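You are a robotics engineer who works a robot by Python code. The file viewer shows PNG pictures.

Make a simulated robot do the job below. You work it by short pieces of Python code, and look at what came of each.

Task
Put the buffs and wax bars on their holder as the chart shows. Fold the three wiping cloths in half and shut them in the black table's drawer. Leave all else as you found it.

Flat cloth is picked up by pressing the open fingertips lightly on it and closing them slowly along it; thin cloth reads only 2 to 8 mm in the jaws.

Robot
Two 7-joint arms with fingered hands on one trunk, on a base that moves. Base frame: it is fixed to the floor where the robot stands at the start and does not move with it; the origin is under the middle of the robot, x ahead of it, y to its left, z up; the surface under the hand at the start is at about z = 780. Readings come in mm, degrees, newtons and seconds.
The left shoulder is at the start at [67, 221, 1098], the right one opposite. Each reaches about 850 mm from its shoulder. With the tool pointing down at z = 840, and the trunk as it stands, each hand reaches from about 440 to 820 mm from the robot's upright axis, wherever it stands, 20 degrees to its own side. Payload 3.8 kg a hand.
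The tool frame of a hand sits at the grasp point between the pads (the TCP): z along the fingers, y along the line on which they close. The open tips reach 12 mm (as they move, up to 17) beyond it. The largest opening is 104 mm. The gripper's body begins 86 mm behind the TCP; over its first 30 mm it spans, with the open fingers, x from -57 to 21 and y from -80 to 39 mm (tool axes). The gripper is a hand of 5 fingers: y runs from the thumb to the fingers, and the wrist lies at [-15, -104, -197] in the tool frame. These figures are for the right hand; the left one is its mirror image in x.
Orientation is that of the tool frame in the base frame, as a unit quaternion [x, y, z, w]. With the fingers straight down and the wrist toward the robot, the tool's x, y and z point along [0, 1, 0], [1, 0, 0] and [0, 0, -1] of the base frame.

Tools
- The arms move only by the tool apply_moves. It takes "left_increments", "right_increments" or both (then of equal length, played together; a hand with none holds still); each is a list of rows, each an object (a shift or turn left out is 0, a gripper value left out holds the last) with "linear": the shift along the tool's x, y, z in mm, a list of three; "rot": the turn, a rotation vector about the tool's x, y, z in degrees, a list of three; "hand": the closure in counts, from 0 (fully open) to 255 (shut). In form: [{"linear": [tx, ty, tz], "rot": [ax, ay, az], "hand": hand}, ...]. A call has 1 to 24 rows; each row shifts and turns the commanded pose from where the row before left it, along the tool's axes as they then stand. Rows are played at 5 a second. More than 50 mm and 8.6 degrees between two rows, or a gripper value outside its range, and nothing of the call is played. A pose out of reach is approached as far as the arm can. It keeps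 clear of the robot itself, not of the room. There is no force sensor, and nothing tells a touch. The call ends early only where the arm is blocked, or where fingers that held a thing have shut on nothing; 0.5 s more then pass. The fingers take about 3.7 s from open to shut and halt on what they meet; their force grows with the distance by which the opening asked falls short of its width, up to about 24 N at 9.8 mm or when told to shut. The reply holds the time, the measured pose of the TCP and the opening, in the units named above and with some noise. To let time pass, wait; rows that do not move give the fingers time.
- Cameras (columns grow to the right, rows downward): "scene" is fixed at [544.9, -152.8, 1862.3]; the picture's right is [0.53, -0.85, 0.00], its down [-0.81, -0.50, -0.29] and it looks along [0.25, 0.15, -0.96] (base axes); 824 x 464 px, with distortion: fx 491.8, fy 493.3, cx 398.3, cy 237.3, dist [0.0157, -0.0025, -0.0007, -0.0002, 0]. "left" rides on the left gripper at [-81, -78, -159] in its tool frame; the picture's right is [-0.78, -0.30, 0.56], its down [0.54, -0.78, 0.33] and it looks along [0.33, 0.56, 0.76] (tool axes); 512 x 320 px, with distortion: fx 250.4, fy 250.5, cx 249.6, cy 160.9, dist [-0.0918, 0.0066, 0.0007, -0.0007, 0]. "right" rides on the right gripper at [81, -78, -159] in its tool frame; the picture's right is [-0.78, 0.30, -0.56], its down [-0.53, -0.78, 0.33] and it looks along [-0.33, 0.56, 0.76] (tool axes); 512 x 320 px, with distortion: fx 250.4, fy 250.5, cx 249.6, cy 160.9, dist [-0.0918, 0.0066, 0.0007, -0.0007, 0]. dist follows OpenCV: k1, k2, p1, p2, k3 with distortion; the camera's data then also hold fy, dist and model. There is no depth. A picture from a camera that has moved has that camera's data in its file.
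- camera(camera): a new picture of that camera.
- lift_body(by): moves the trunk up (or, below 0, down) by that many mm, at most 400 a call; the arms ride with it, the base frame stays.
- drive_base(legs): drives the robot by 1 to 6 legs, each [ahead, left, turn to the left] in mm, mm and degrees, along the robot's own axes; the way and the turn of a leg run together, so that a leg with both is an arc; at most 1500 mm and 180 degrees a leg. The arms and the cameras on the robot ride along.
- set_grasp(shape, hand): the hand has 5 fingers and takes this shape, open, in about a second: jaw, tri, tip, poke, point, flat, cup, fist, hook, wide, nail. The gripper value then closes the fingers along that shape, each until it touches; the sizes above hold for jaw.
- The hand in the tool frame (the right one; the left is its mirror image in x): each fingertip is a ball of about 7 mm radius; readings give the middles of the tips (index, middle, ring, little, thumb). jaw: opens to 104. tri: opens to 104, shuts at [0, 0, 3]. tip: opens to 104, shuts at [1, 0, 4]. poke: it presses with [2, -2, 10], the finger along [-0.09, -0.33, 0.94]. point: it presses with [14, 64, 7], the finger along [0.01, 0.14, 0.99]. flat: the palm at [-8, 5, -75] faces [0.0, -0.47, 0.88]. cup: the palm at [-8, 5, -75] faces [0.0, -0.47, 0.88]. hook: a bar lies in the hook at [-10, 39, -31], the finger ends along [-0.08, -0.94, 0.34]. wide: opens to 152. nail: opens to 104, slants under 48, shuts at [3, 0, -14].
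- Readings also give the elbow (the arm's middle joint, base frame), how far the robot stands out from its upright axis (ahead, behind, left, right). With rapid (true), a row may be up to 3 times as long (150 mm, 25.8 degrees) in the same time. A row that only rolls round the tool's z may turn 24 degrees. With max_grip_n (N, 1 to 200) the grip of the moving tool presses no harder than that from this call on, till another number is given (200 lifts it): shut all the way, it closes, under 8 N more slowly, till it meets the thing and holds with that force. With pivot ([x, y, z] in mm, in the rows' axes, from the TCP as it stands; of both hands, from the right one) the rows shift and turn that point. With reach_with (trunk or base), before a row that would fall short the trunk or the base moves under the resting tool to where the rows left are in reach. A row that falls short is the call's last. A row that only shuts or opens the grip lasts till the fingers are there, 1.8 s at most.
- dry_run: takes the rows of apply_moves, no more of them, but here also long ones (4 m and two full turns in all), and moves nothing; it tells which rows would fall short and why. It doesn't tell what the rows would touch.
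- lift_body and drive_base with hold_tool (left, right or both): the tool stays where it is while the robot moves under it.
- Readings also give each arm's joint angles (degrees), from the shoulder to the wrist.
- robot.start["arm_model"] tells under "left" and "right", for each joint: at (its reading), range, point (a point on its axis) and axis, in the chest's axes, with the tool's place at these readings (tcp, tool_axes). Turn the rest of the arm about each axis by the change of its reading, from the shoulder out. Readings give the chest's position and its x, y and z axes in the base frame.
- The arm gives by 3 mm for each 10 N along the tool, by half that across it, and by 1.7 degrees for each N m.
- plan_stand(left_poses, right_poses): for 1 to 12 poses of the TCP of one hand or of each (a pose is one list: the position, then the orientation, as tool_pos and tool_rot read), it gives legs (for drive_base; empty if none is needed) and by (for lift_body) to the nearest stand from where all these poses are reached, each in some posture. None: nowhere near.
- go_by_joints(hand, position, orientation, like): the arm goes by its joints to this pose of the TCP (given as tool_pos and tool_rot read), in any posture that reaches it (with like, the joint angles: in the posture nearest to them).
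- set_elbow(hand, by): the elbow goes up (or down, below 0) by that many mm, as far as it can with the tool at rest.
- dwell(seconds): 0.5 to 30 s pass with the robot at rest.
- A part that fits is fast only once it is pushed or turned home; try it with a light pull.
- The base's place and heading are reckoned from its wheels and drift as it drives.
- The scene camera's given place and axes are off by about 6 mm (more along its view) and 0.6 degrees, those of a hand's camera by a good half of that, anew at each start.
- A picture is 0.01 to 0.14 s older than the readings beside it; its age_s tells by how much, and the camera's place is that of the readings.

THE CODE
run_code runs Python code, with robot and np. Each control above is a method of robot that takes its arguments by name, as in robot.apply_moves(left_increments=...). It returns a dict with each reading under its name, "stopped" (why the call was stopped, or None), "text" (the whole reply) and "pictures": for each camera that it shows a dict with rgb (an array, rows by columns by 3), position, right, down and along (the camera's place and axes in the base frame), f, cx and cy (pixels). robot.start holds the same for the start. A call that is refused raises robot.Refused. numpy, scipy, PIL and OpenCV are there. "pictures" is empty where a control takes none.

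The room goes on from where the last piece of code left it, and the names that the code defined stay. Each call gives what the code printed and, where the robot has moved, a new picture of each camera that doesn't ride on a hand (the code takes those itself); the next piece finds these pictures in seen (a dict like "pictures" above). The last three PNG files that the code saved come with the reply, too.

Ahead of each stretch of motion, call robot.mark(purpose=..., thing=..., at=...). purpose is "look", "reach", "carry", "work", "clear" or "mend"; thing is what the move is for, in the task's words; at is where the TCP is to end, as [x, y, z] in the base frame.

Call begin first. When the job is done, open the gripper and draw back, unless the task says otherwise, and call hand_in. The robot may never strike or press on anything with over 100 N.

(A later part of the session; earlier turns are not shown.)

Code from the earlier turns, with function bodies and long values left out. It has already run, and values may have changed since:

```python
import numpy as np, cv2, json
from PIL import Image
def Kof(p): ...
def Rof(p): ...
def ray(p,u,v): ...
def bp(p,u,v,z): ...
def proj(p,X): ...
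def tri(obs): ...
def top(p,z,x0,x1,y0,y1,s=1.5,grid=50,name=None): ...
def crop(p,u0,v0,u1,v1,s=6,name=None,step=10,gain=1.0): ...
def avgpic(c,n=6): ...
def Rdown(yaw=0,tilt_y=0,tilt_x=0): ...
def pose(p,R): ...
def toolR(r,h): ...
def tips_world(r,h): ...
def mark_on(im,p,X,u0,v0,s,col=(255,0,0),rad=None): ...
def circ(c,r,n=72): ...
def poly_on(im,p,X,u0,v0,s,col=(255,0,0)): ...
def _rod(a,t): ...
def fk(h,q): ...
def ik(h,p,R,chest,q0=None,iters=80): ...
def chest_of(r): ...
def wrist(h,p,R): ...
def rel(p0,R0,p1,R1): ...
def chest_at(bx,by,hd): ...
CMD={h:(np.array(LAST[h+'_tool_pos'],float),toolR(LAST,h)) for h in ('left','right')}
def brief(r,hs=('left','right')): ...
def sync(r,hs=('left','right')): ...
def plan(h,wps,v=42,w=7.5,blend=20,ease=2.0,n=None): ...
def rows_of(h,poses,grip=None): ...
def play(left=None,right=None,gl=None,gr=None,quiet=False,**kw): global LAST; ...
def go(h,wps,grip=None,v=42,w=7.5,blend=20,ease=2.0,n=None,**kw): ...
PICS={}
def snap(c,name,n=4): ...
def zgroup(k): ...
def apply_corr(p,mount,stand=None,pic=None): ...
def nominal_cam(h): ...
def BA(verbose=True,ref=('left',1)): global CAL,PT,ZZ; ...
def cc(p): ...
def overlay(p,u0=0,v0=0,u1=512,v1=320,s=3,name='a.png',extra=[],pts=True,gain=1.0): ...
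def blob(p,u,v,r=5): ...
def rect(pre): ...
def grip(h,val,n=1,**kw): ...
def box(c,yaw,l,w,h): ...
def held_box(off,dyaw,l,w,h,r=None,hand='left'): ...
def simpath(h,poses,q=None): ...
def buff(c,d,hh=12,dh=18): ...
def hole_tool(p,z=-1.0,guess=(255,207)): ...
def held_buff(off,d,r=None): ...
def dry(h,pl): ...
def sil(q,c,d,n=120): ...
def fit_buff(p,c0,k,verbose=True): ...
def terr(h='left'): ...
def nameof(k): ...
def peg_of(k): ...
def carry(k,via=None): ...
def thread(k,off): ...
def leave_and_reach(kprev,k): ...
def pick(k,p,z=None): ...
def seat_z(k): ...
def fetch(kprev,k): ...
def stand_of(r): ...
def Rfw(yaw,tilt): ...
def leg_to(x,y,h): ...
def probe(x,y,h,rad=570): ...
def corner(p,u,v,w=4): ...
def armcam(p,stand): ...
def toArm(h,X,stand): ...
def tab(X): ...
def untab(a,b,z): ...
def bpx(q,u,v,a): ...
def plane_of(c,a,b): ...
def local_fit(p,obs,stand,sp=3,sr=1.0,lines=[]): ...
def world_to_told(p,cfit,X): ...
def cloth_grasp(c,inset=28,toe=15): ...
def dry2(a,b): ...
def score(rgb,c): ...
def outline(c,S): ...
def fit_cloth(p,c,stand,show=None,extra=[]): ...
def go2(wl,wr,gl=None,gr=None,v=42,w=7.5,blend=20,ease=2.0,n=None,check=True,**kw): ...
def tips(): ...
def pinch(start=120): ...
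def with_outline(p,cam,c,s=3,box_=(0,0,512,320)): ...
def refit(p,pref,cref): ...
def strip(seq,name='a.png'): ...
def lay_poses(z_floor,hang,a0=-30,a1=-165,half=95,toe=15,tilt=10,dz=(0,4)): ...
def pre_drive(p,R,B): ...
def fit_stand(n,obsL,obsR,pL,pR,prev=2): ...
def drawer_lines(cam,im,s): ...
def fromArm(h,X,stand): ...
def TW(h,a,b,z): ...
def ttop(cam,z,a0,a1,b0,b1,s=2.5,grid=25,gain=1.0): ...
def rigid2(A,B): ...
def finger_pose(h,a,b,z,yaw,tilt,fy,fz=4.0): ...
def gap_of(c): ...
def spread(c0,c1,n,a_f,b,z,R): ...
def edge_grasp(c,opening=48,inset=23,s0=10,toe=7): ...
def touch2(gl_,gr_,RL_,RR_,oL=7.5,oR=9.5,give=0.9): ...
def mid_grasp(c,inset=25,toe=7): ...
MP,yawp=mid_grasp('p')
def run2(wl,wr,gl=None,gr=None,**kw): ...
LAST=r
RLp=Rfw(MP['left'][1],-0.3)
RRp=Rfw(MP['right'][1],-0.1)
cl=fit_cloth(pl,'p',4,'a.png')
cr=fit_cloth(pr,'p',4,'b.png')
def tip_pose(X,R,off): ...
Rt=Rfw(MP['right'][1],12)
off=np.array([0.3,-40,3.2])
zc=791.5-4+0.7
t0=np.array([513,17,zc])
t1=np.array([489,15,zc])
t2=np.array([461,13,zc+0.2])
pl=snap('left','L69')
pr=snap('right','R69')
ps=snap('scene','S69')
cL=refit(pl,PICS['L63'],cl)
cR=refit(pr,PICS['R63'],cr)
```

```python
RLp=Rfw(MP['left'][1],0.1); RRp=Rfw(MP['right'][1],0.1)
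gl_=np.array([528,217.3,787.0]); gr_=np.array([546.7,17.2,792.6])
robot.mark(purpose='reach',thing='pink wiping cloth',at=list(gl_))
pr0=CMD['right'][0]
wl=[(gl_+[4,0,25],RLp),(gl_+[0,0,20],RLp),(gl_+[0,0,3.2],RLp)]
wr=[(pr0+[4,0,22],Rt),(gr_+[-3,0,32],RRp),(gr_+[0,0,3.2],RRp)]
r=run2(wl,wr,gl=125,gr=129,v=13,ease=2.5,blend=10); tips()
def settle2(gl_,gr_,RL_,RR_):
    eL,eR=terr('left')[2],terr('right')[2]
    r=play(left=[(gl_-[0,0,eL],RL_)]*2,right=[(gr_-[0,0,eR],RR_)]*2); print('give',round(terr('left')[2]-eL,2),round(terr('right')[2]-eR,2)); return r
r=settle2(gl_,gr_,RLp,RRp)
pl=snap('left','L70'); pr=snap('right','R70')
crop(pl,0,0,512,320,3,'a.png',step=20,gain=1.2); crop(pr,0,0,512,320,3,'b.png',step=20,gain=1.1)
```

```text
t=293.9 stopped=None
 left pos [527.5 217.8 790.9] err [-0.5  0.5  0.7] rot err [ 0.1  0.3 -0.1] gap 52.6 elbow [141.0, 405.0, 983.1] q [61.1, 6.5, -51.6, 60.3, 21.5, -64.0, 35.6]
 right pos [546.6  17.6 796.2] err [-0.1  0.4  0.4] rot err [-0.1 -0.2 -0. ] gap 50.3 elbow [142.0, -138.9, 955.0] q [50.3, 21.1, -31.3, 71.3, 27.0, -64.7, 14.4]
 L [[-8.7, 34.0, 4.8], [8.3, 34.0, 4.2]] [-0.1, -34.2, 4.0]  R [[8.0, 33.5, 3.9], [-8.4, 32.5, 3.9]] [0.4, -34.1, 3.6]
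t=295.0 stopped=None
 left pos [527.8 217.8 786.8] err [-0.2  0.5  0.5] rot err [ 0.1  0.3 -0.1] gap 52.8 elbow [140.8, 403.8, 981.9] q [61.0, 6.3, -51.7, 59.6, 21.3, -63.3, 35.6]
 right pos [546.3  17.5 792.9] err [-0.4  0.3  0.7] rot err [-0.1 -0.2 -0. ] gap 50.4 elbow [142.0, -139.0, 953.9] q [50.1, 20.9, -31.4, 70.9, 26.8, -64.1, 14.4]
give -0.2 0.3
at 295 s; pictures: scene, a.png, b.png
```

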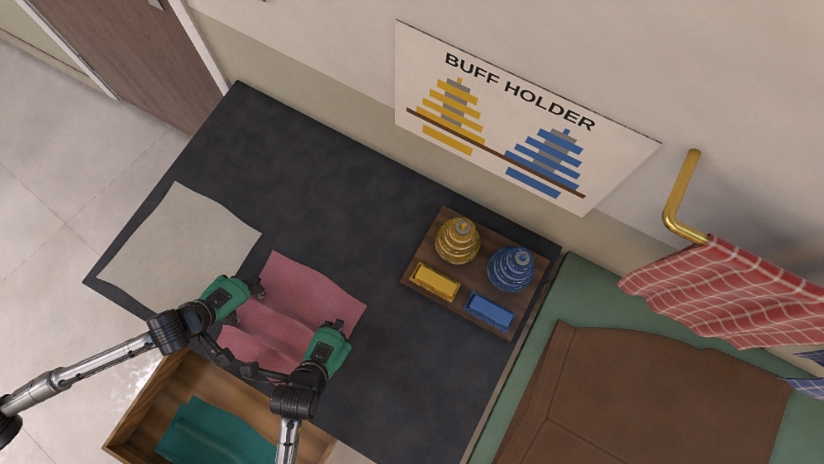

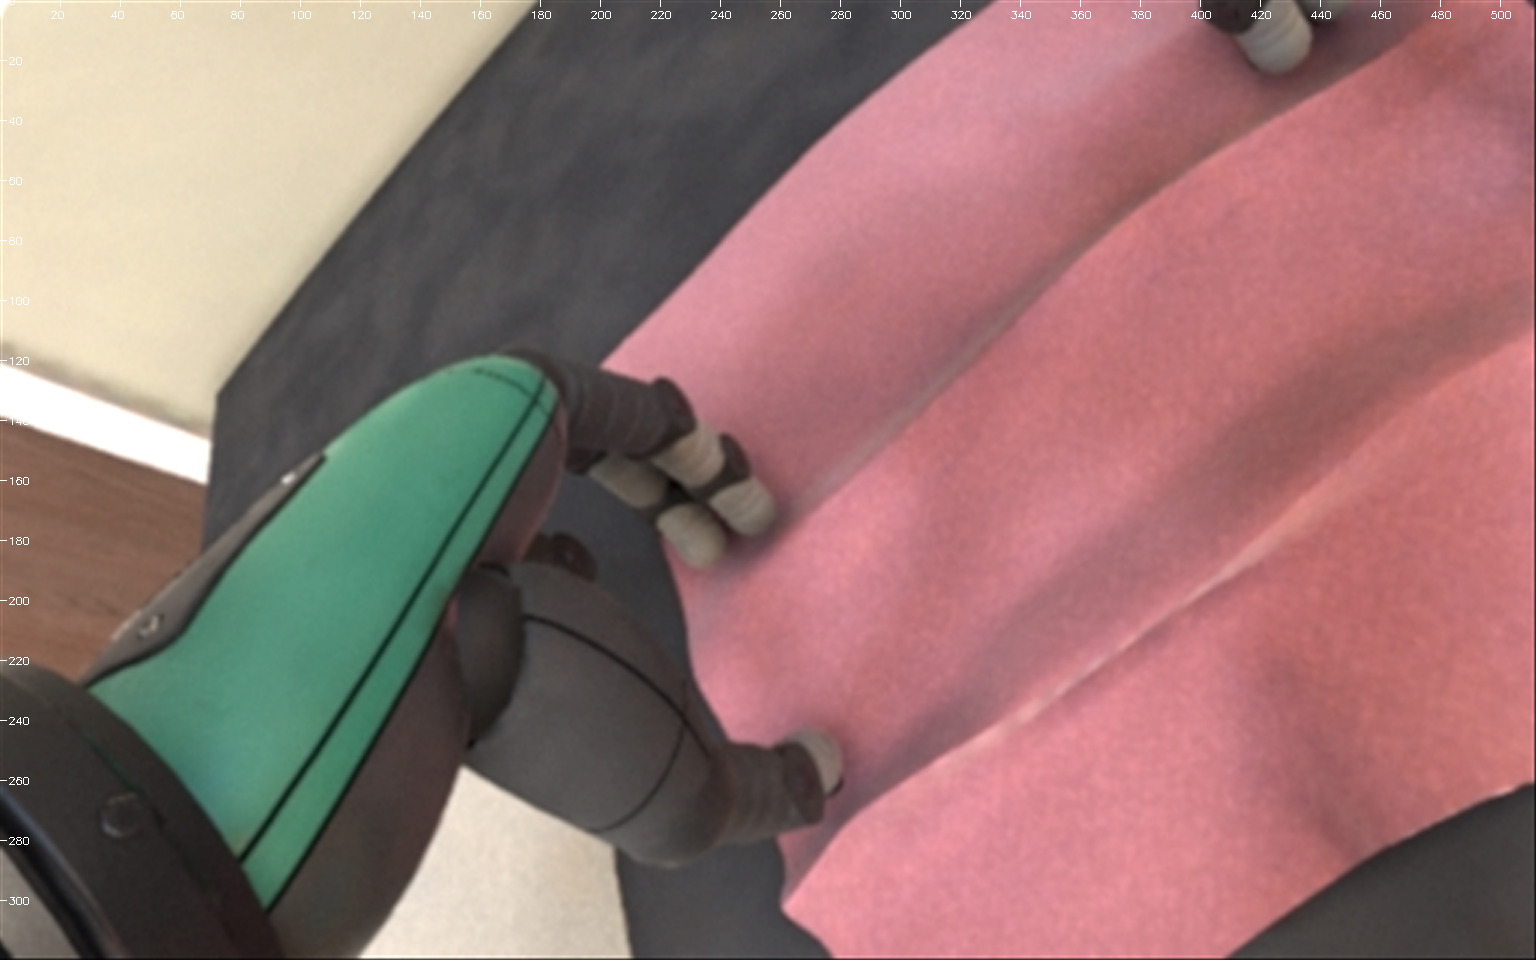

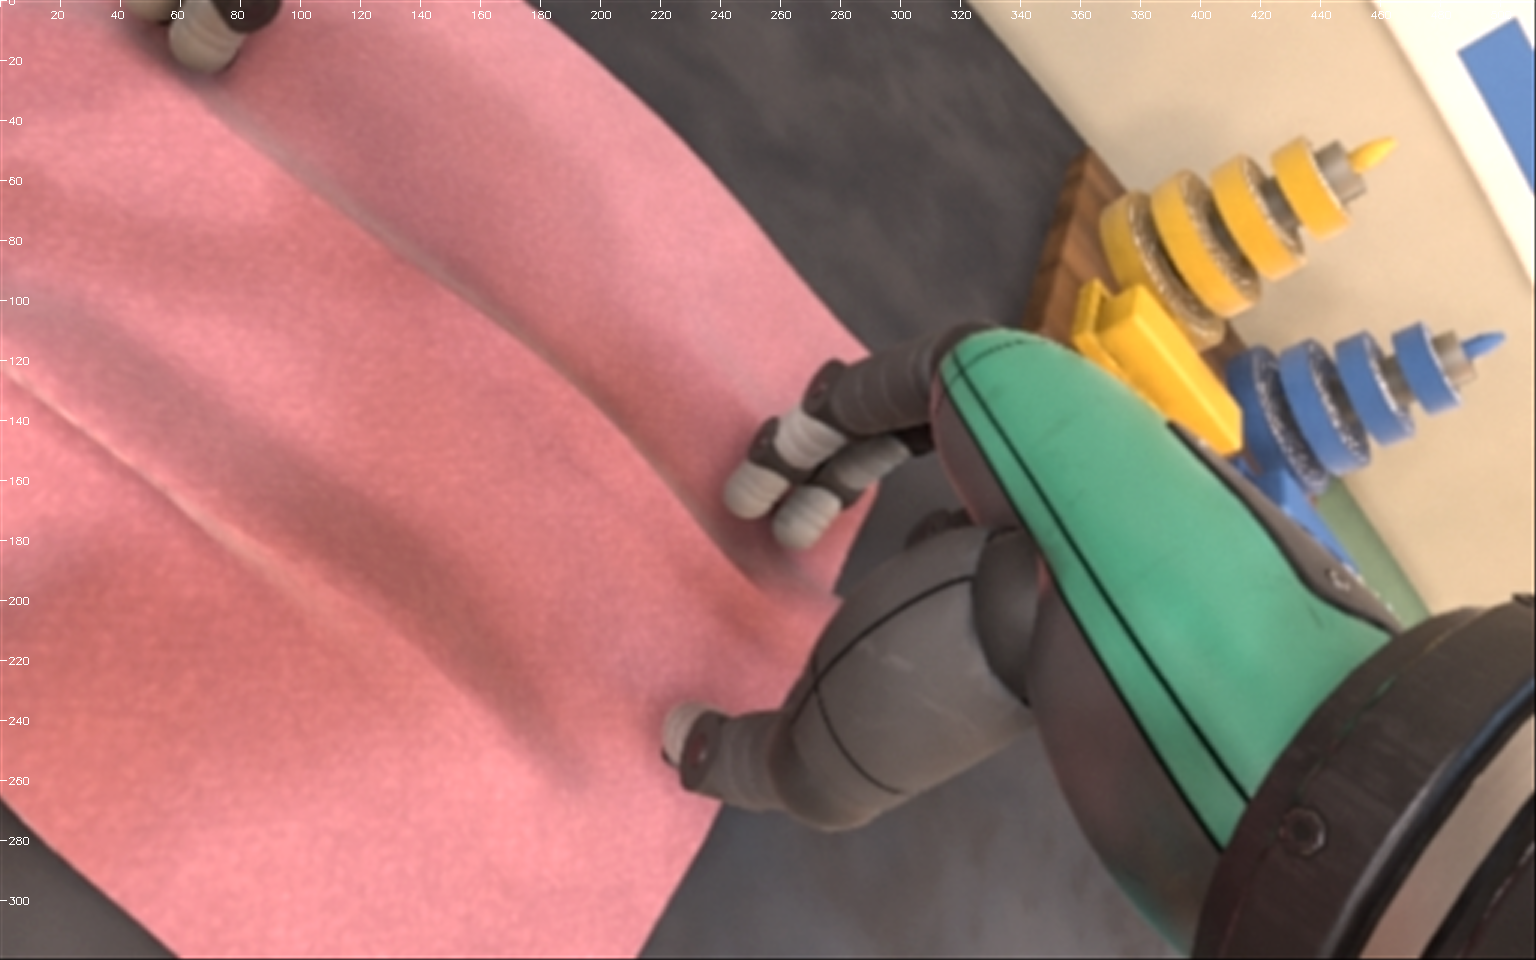

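```python
RLp=Rfw(MP['left'][1],0.35)
robot.mark(purpose='work',thing='pink wiping cloth (pinch the midline)',at=list(gl_))
r=play(left=[(CMD['left'][0]-[0,0,0.2],RLp),(CMD['left'][0]-[0,0,0.2],RLp)],right=[CMD['right']]*2,gl=[None,192],gr=[None,192]); tips()
pl=snap('left','L71'); pr=snap('right','R71'); ps=snap('scene','S71')
crop(pl,0,0,512,320,3,'a.png',step=20,gain=1.2); crop(pr,0,0,512,320,3,'b.png',step=20,gain=1.1)
cL=refit(pl,PICS['L63'],cl); cR=refit(pr,PICS['R63'],cr)
Image.fromarray(np.hstack([top(cc(ps),781,390,700,-40,290,2.3,25),top(cR,781,390,700,-40,290,2.3,25)])).save('t.png')
```

```text
STOPPED clock: 296.9
left_tool_pos: [527.1, 217.6, 785.7]
left_tool_rot: [0.722, 0.692, 0.002, 0.003]
left_finger_gap: 15.8
left_shape: tri
left_fingertips: [[-7.8, 10.8, 3.0], [9.2, 11.8, 1.8], [24.7, -6.0, -62.0], [36.5, -7.3, -68.5], [-0.6, -10.8, 1.0]]
left_joint angles: [60.4, 6.8, -51.7, 60.6, 20.9, -62.9, 36.1]
left_elbow: [138.9, 406.0, 978.9]
right_tool_pos: [546.4, 17.4, 792.7]
right_tool_rot: [0.633, 0.774, 0.001, 0.002]
right_finger_gap: 22.1
right_shape: tri
right_fingertips: [[8.2, 19.3, 3.6], [-8.6, 18.4, 4.2], [-25.0, -7.1, -57.4], [-36.6, -8.5, -64.1], [0.4, -18.8, 3.6]]
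right_joint angles: [50.1, 20.9, -31.4, 70.9, 26.9, -64.1, 14.4]
right_elbow: [142.0, -139.0, 953.9]
left joints allow a turn about the tool's z of: [60.0, -50.0]
right joints allow a turn about the tool's z of: [80.0, -60.0]
trunk travel left (down, up): [-223.0, 233.0]
robot x, y, heading: [-138.9, 149.3, 4.3]
stands out: [730.0, 370.0, 330.0, 390.0]
chest position: [-124.5, 153.3, 1150.1]
chest axes: [[0.9869, 0.0738, -0.1434], [-0.0746, 0.9972, 0.0001], [0.143, 0.0106, 0.9897]]
stopped in row 2 (right hand): the held thing left the tool; the commanded pose is now the measured one
t=296.9 stopped=stopped in row 2 (right hand): the held thing left the tool; the commanded pose is now the measured one
 left pos [527.1 217.6 785.7] err [-0.9  0.3 -0.4] rot err [-0.1 -0.1  0.1] gap 15.8 elbow [138.9, 406.0, 978.9] q [60.4, 6.8, -51.7, 60.6, 20.9, -62.9, 36.1]
 right pos [546.4  17.4 792.7] err [-0.3  0.2  0.5] rot err [-0.1 -0.2 -0. ] gap 22.1 elbow [142.0, -139.0, 953.9] q [50.1, 20.9, -31.4, 70.9, 26.9, -64.1, 14.4]
 L [[-7.8, 10.8, 3.0], [9.2, 11.8, 1.8]] [-0.6, -10.8, 1.0]  R [[8.2, 19.3, 3.6], [-8.6, 18.4, 4.2]] [0.4, -18.8, 3.6]
at 297 s; pictures: scene, a.png, b.png, t.png
```

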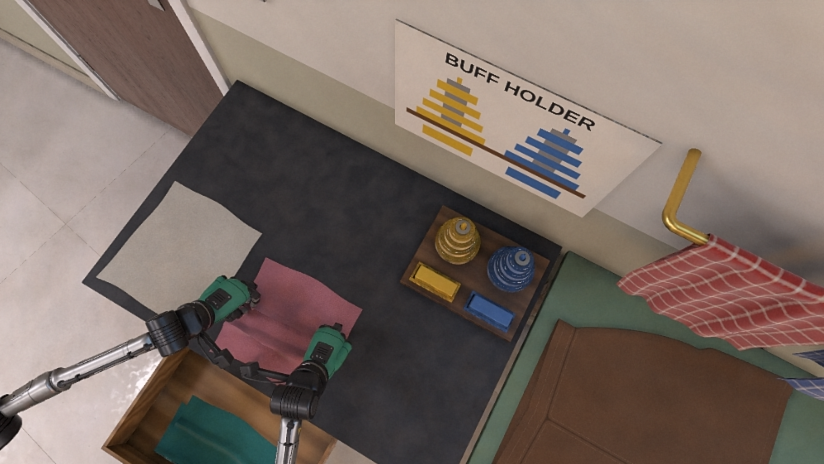

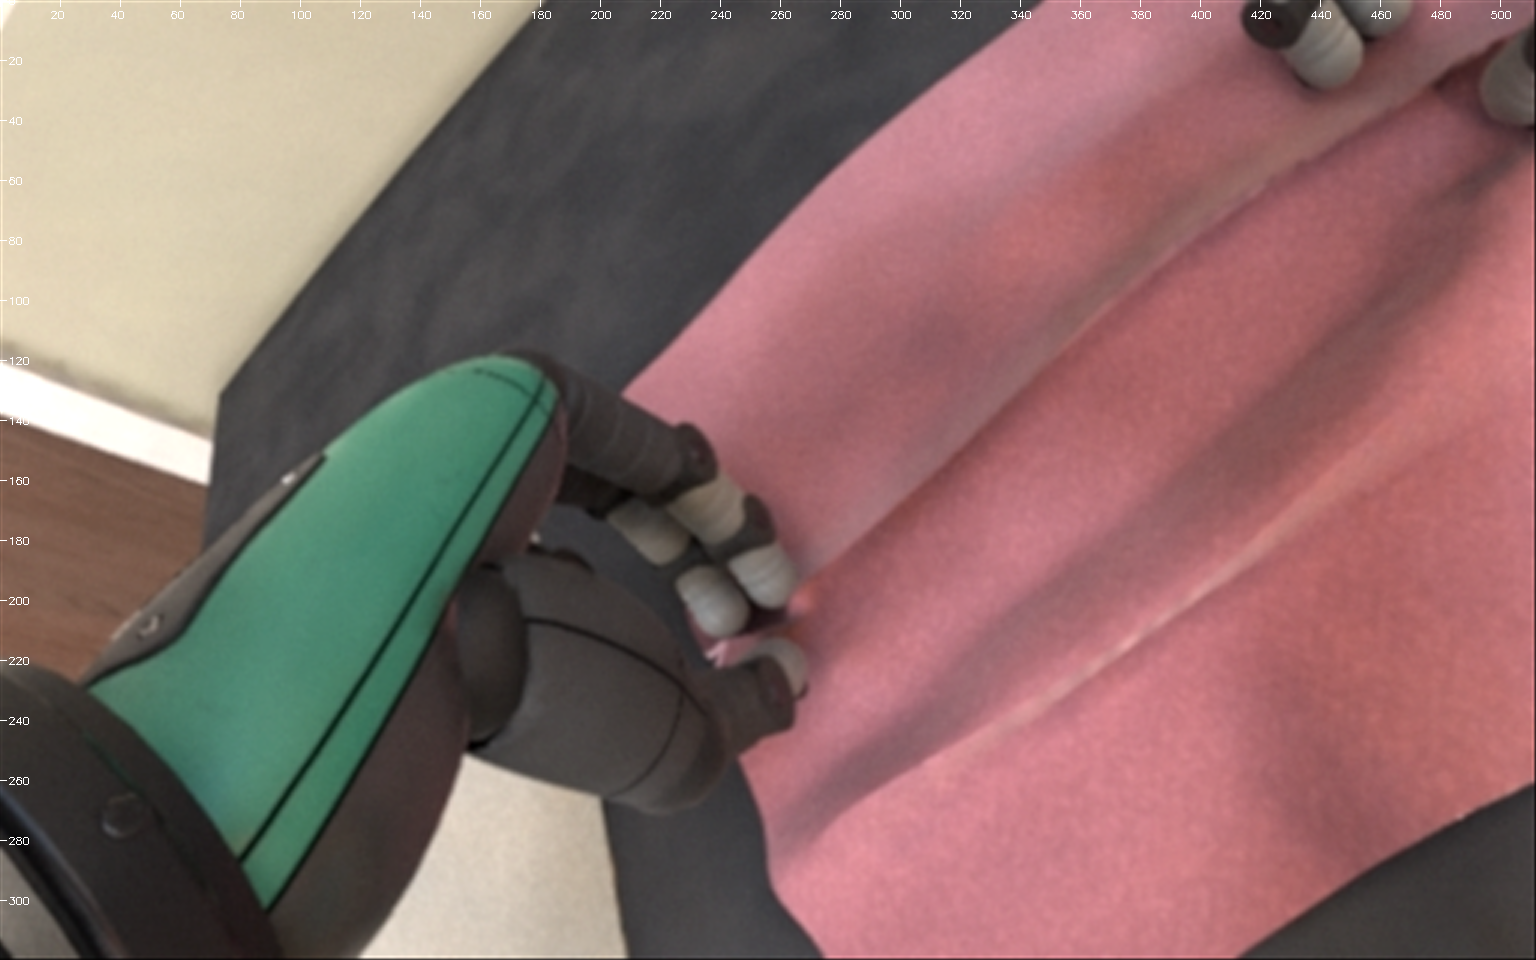

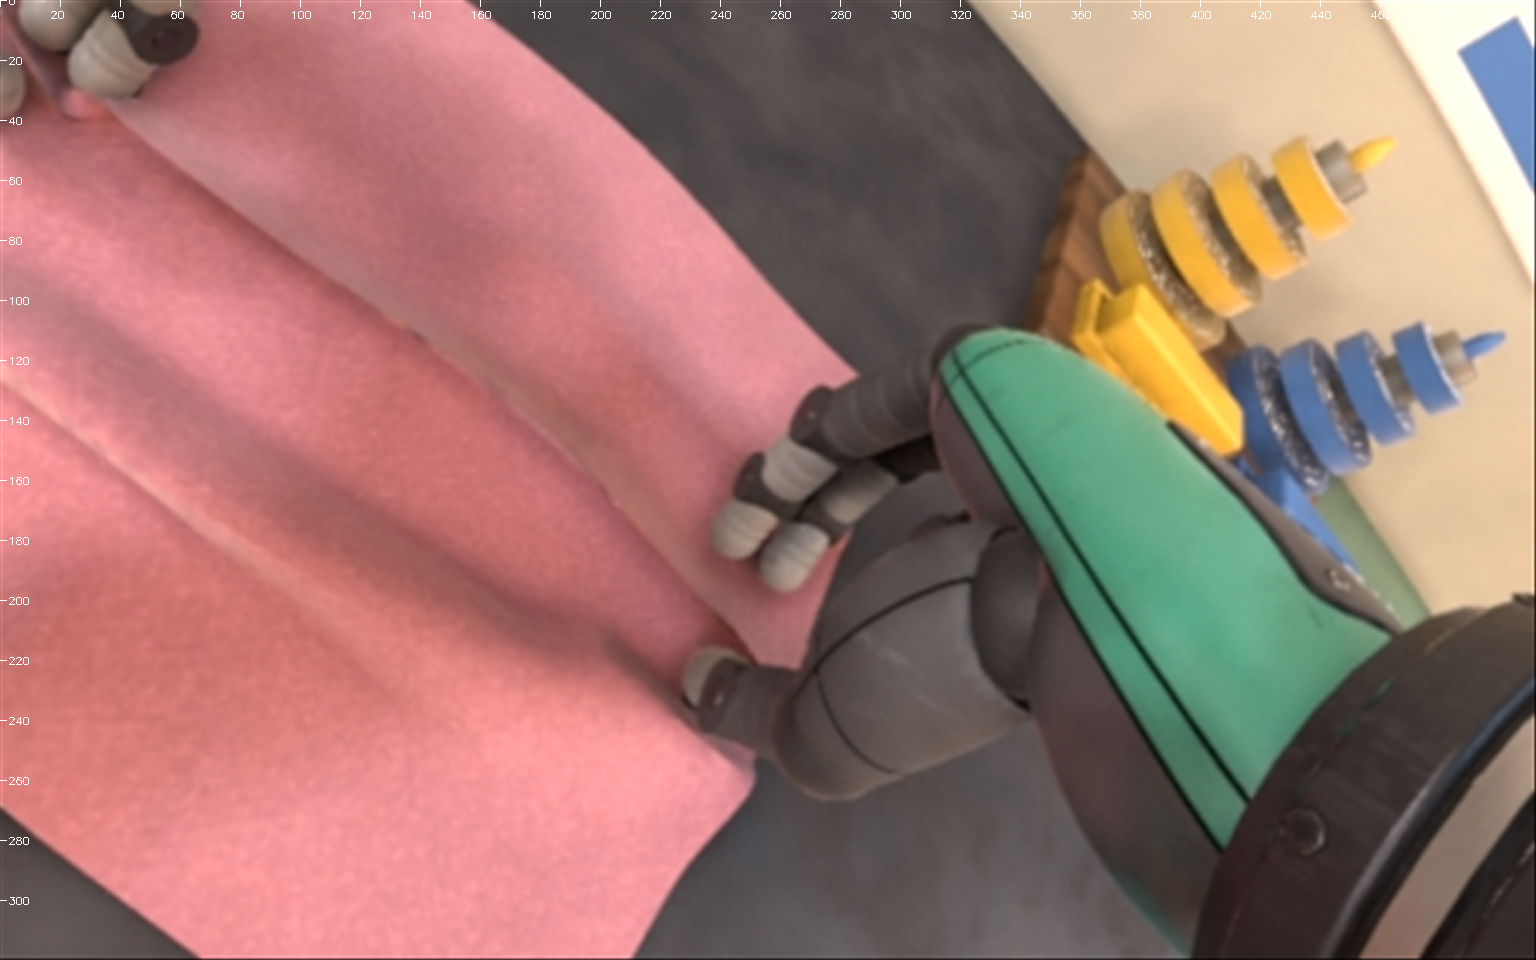

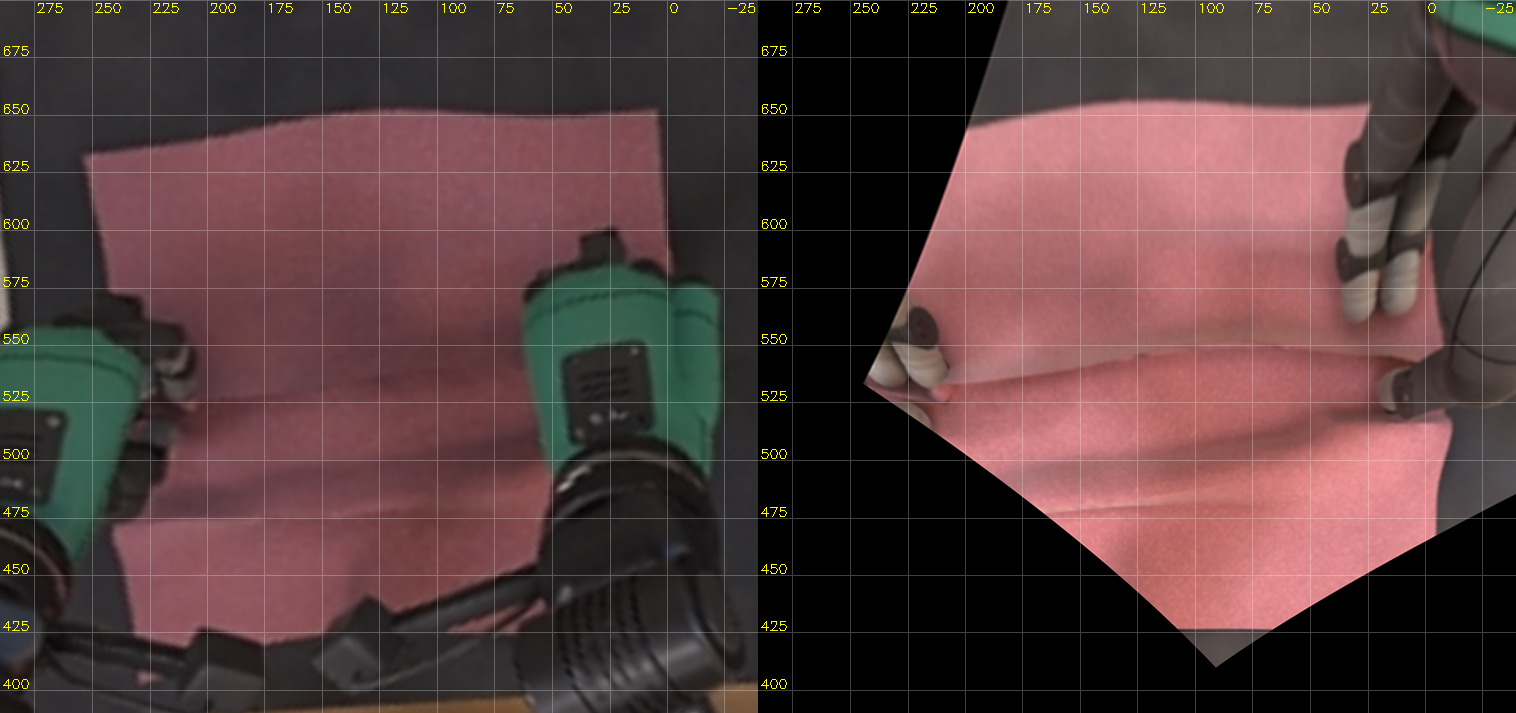

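```python
robot.mark(purpose='mend',thing='pink wiping cloth (draw out the extra ridge)',at=[442,214,795])
RtL=Rfw(MP['left'][1],12); RtR=Rfw(MP['right'][1],12)
tL0=np.array([440,214,782.4]); tL1=np.array([404,211,782.4]); tR0=np.array([470,17,788.1]); tR1=np.array([440,14.5,788.1])
up=np.array([0,0,1.])
wl=[(CMD['left'][0]+[-3,0,30],RLp),(tip_pose(tL0+up*28,RtL,off),RtL),(tip_pose(tL0,RtL,off),RtL)]
wr=[(CMD['right'][0]+[-3,0,30],RRp),(tip_pose(tR0+up*28,RtR,off),RtR),(tip_pose(tR0,RtR,off),RtR)]
r=go2(wl,wr,gl=100,gr=100,v=14,ease=2.5,blend=10)
if r and not r['stopped']:
    r=go2([(tip_pose(tL1,RtL,off),RtL)],[(tip_pose(tR1,RtR,off),RtR)],v=7,ease=1.5); tips()
pl=snap('left','L72'); pr=snap('right','R72'); ps=snap('scene','S72')
crop(pl,0,0,512,320,3,'a.png',step=20,gain=1.2); crop(pr,0,0,512,320,3,'b.png',step=20,gain=1.1)
cL=refit(pl,PICS['L63'],cl); cR=refit(pr,PICS['R63'],cr)
Image.fromarray(np.hstack([top(cc(ps),781,360,680,-40,290,2.3,25),top(cR,781,360,680,-40,290,2.3,25)])).save('t.png')
```

```text
t=299.5 stopped=None
 left pos [477.9 212.  795.4] err [-0.5 -0.   1.6] rot err [0.  0.1 0.1] gap 62.4 elbow [91.8, 451.9, 936.9] q [48.5, 16.6, -53.6, 86.1, 6.3, -63.8, 48.4]
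 right pos [508.   24.3 800.2] err [ 0.2 -0.1  0.7] rot err [ 0.2  0.2 -0. ] gap 61.7 elbow [85.0, -173.0, 919.9] q [35.6, 27.1, -28.9, 91.7, 18.7, -57.5, 23.3]
t=301.2 stopped=None
 left pos [443.2 209.1 795.9] err [0.8 0.1 2.1] rot err [0.  0.1 0.1] gap 64.3 elbow [75.8, 466.8, 929.0] q [45.2, 20.0, -55.1, 94.9, 4.5, -67.6, 51.6]
 right pos [478.3  21.5 800.4] err [ 0.5 -0.4  0.9] rot err [ 0.1  0.4 -0. ] gap 63.1 elbow [63.0, -188.0, 914.1] q [30.4, 29.8, -27.8, 99.4, 17.6, -59.4, 25.7]
 L [[-9.3, 38.9, 3.7], [8.9, 38.8, 3.9]] [0.5, -39.5, 3.2]  R [[7.8, 37.0, 4.3], [-8.5, 39.4, 4.1]] [0.8, -40.5, 3.0]
at 301 s; pictures: scene, a.png, b.png, t.png
```

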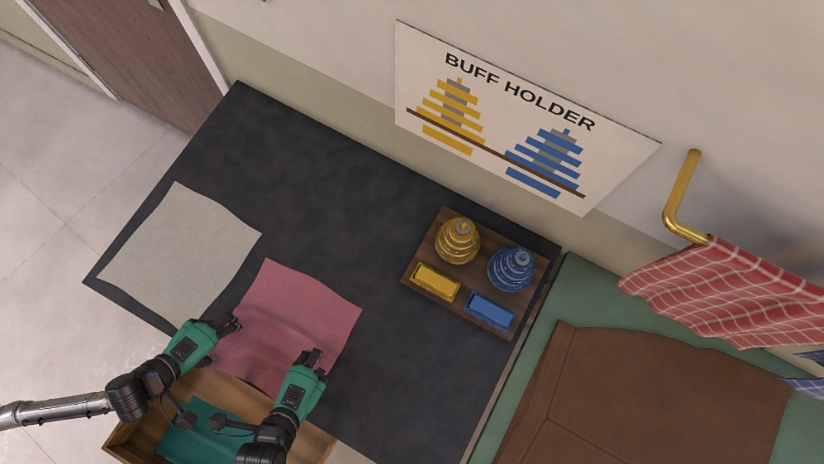

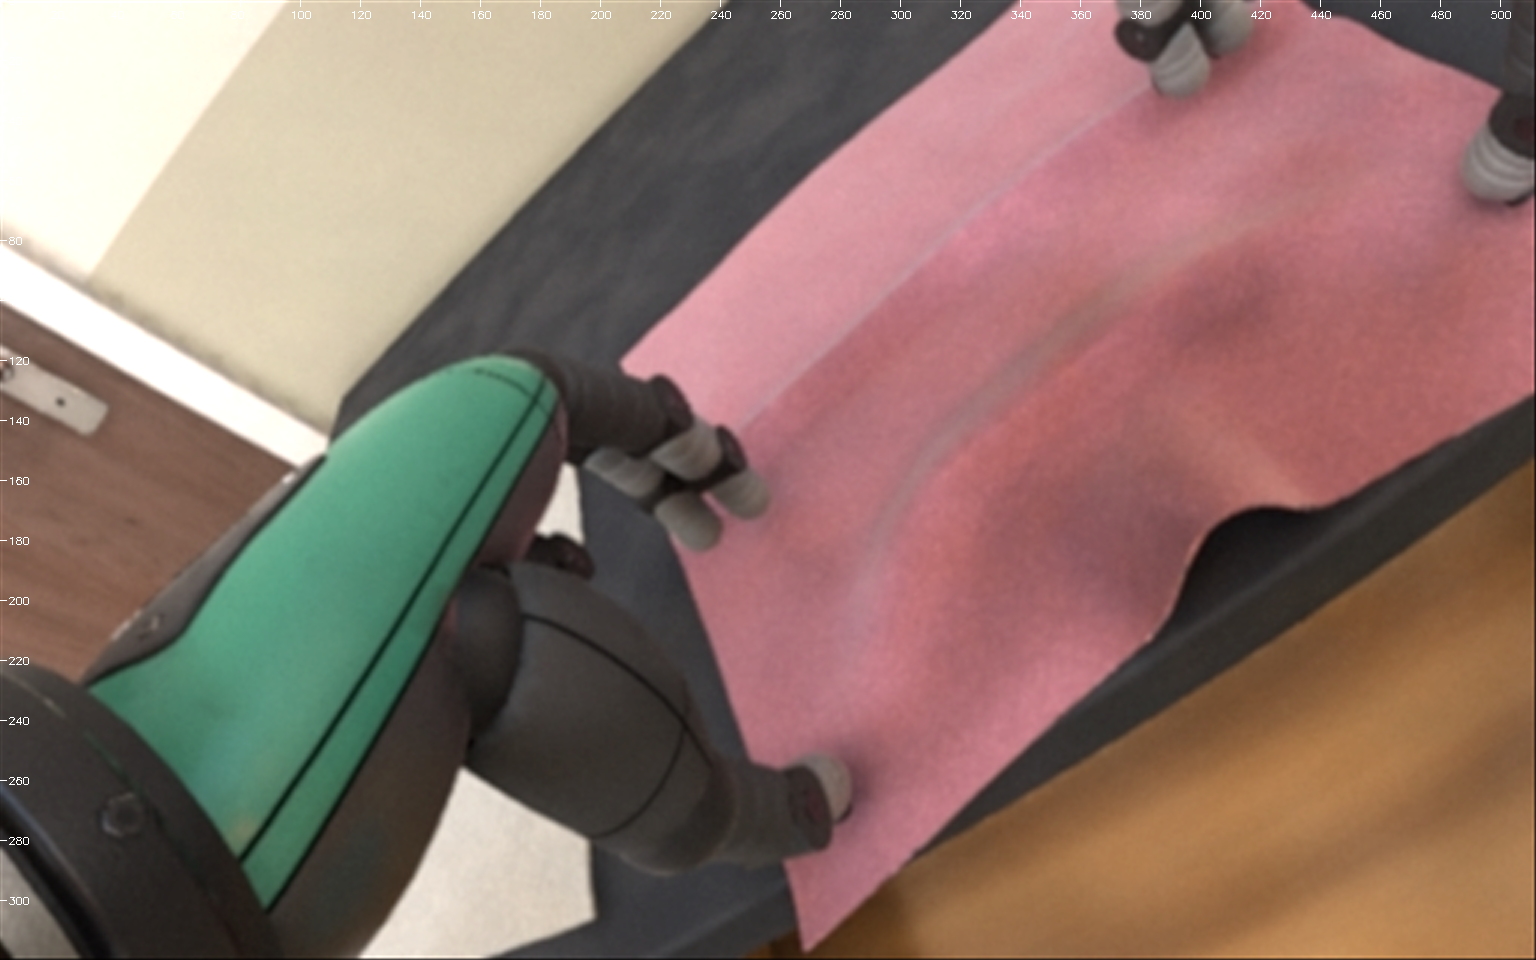

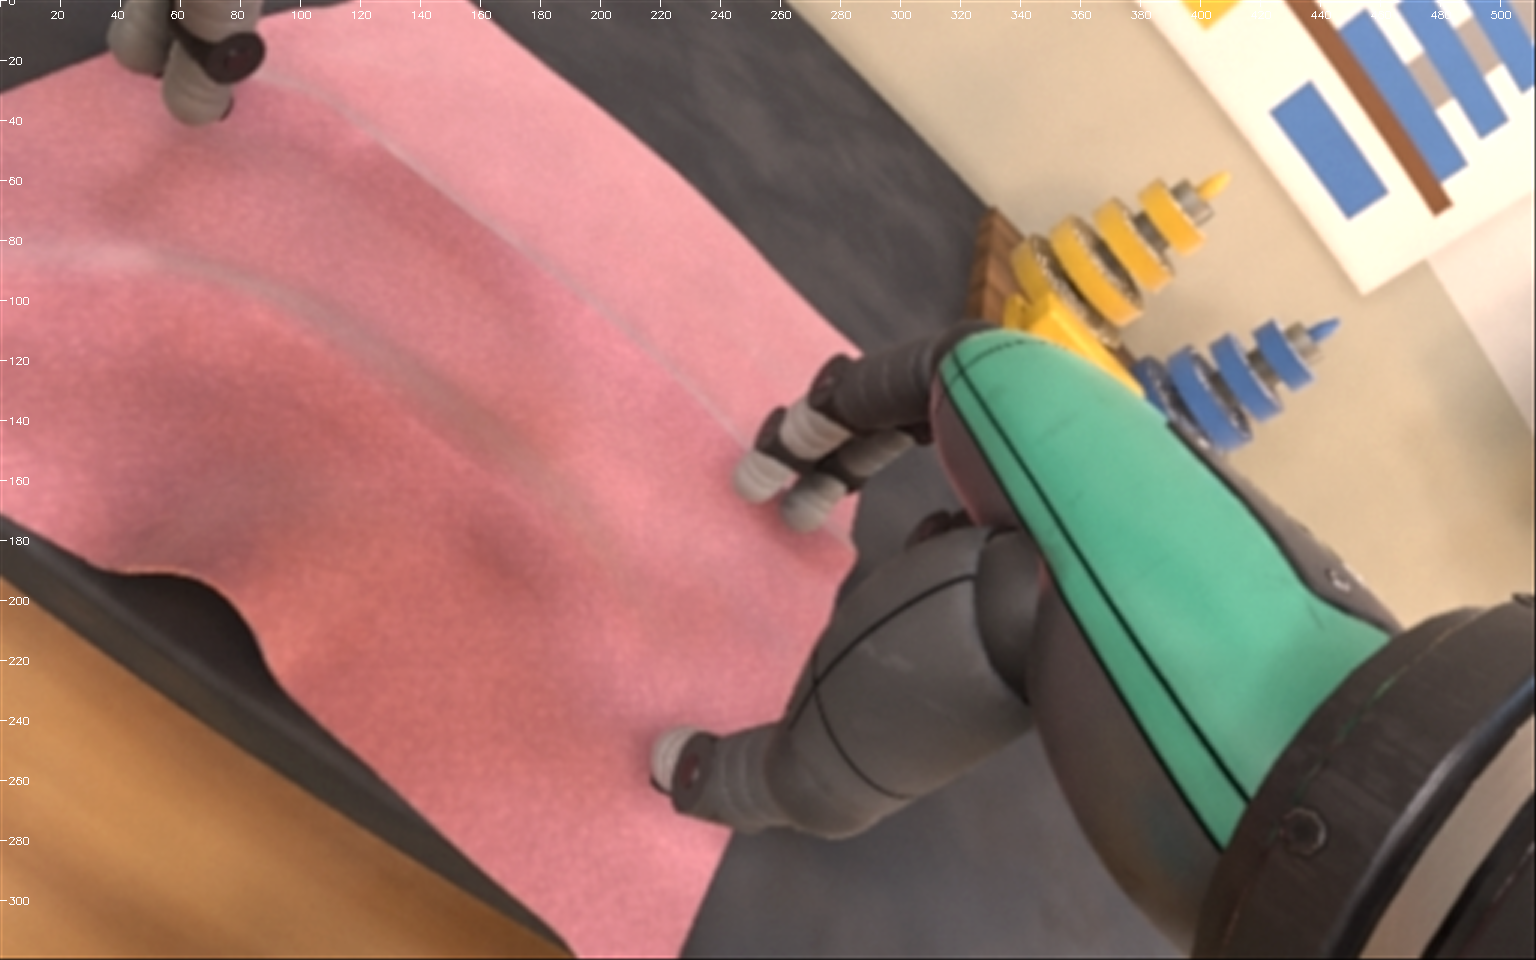

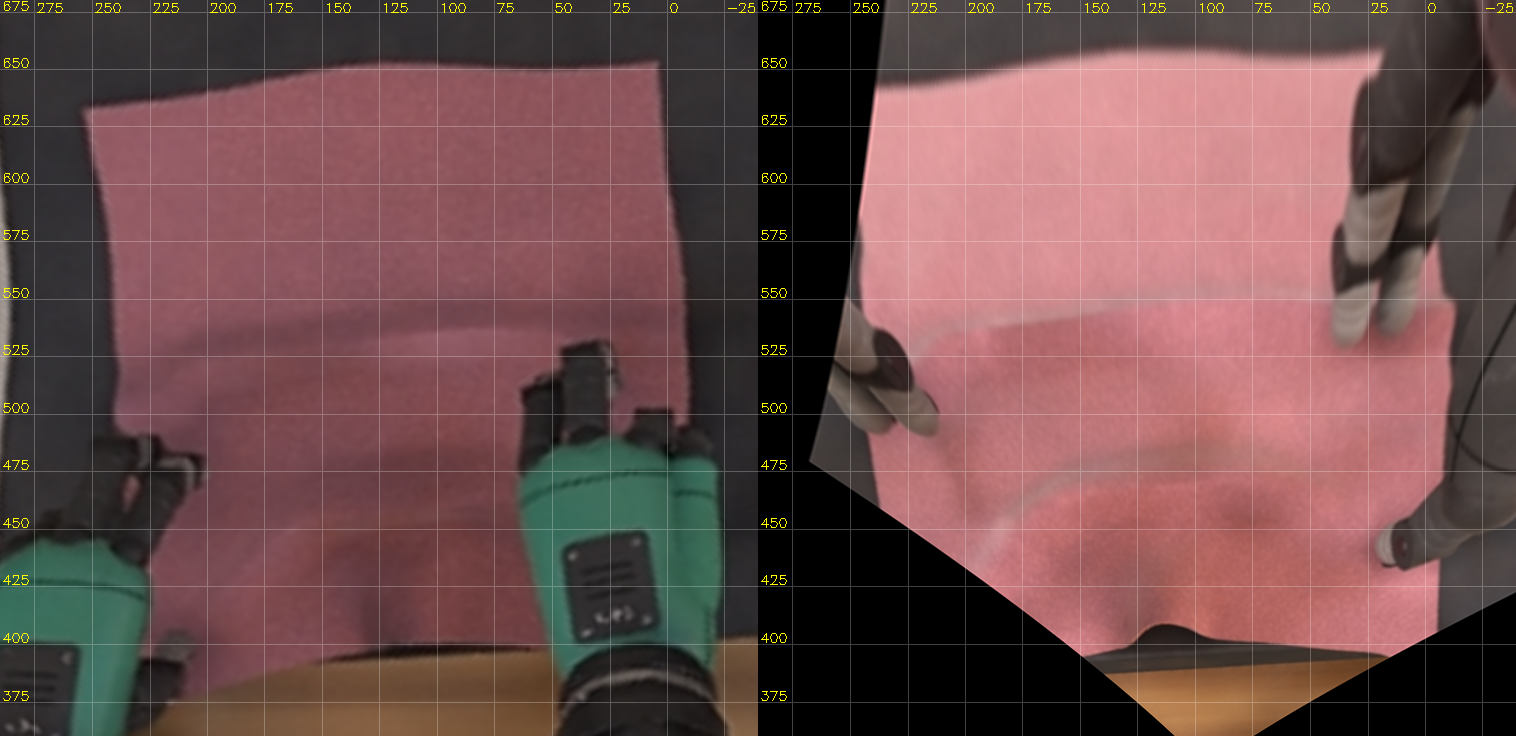

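```python
RLp=Rfw(MP['left'][1],-0.1); RRp=Rfw(MP['right'][1],0.15)
gl_=np.array([498.5,214,785.6]); gr_=np.array([516.2,15.5,790.9])
robot.mark(purpose='reach',thing='pink wiping cloth',at=list(gl_))
wl=[(CMD['left'][0]+[4,0,20],RtL),(gl_+[5,0,32],RLp),(gl_+[5,0,18],RLp),(gl_+[1,0,5],RLp)]
wr=[(CMD['right'][0]+[4,0,20],RtR),(gr_+[5,0,32],RRp),(gr_+[5,0,18],RRp),(gr_+[1,0,5],RRp)]
r=run2(wl,wr,gl=149,gr=149,v=13,ease=2.5,blend=8); tips()
r=settle2(gl_,gr_,RLp,RRp)
pl=snap('left','L73'); pr=snap('right','R73')
crop(pl,0,0,512,320,3,'a.png',step=20,gain=1.2); crop(pr,0,0,512,320,3,'b.png',step=20,gain=1.1)
```

```text
t=303.9 stopped=None
 left pos [499.  213.9 790.2] err [-0.5 -0.1 -0.4] rot err [-0.1  0.1 -0.1] gap 42.8 elbow [125.8, 421.0, 963.9] q [56.5, 9.7, -51.1, 70.5, 19.2, -68.2, 38.2]
 right pos [517.4  15.2 795.8] err [ 0.2 -0.3 -0.1] rot err [ 0.1  0.  -0. ] gap 44.7 elbow [121.0, -156.2, 940.0] q [44.7, 24.0, -29.8, 80.8, 26.3, -67.5, 16.9]
 L [[-9.4, 28.6, 3.7], [9.8, 29.0, 4.1]] [-0.4, -30.6, 3.0]  R [[8.0, 27.9, 4.0], [-9.1, 29.1, 3.7]] [0.9, -30.6, 1.8]
t=304.6 stopped=None
 left pos [498.3 214.3 787. ] err [-0.2  0.3  1. ] rot err [-0.1  0.1 -0.1] gap 42.7 elbow [125.0, 420.9, 963.1] q [56.2, 9.8, -51.1, 70.4, 19.1, -67.8, 38.3]
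 right pos [516.6  15.4 792.2] err [ 0.4 -0.1  1.2] rot err [ 0.2 -0.1 -0. ] gap 44.8 elbow [120.0, -154.9, 939.0] q [44.3, 23.9, -29.9, 80.7, 26.0, -66.9, 17.0]
give 1.4 1.3
at 305 s; pictures: scene, a.png, b.png
```

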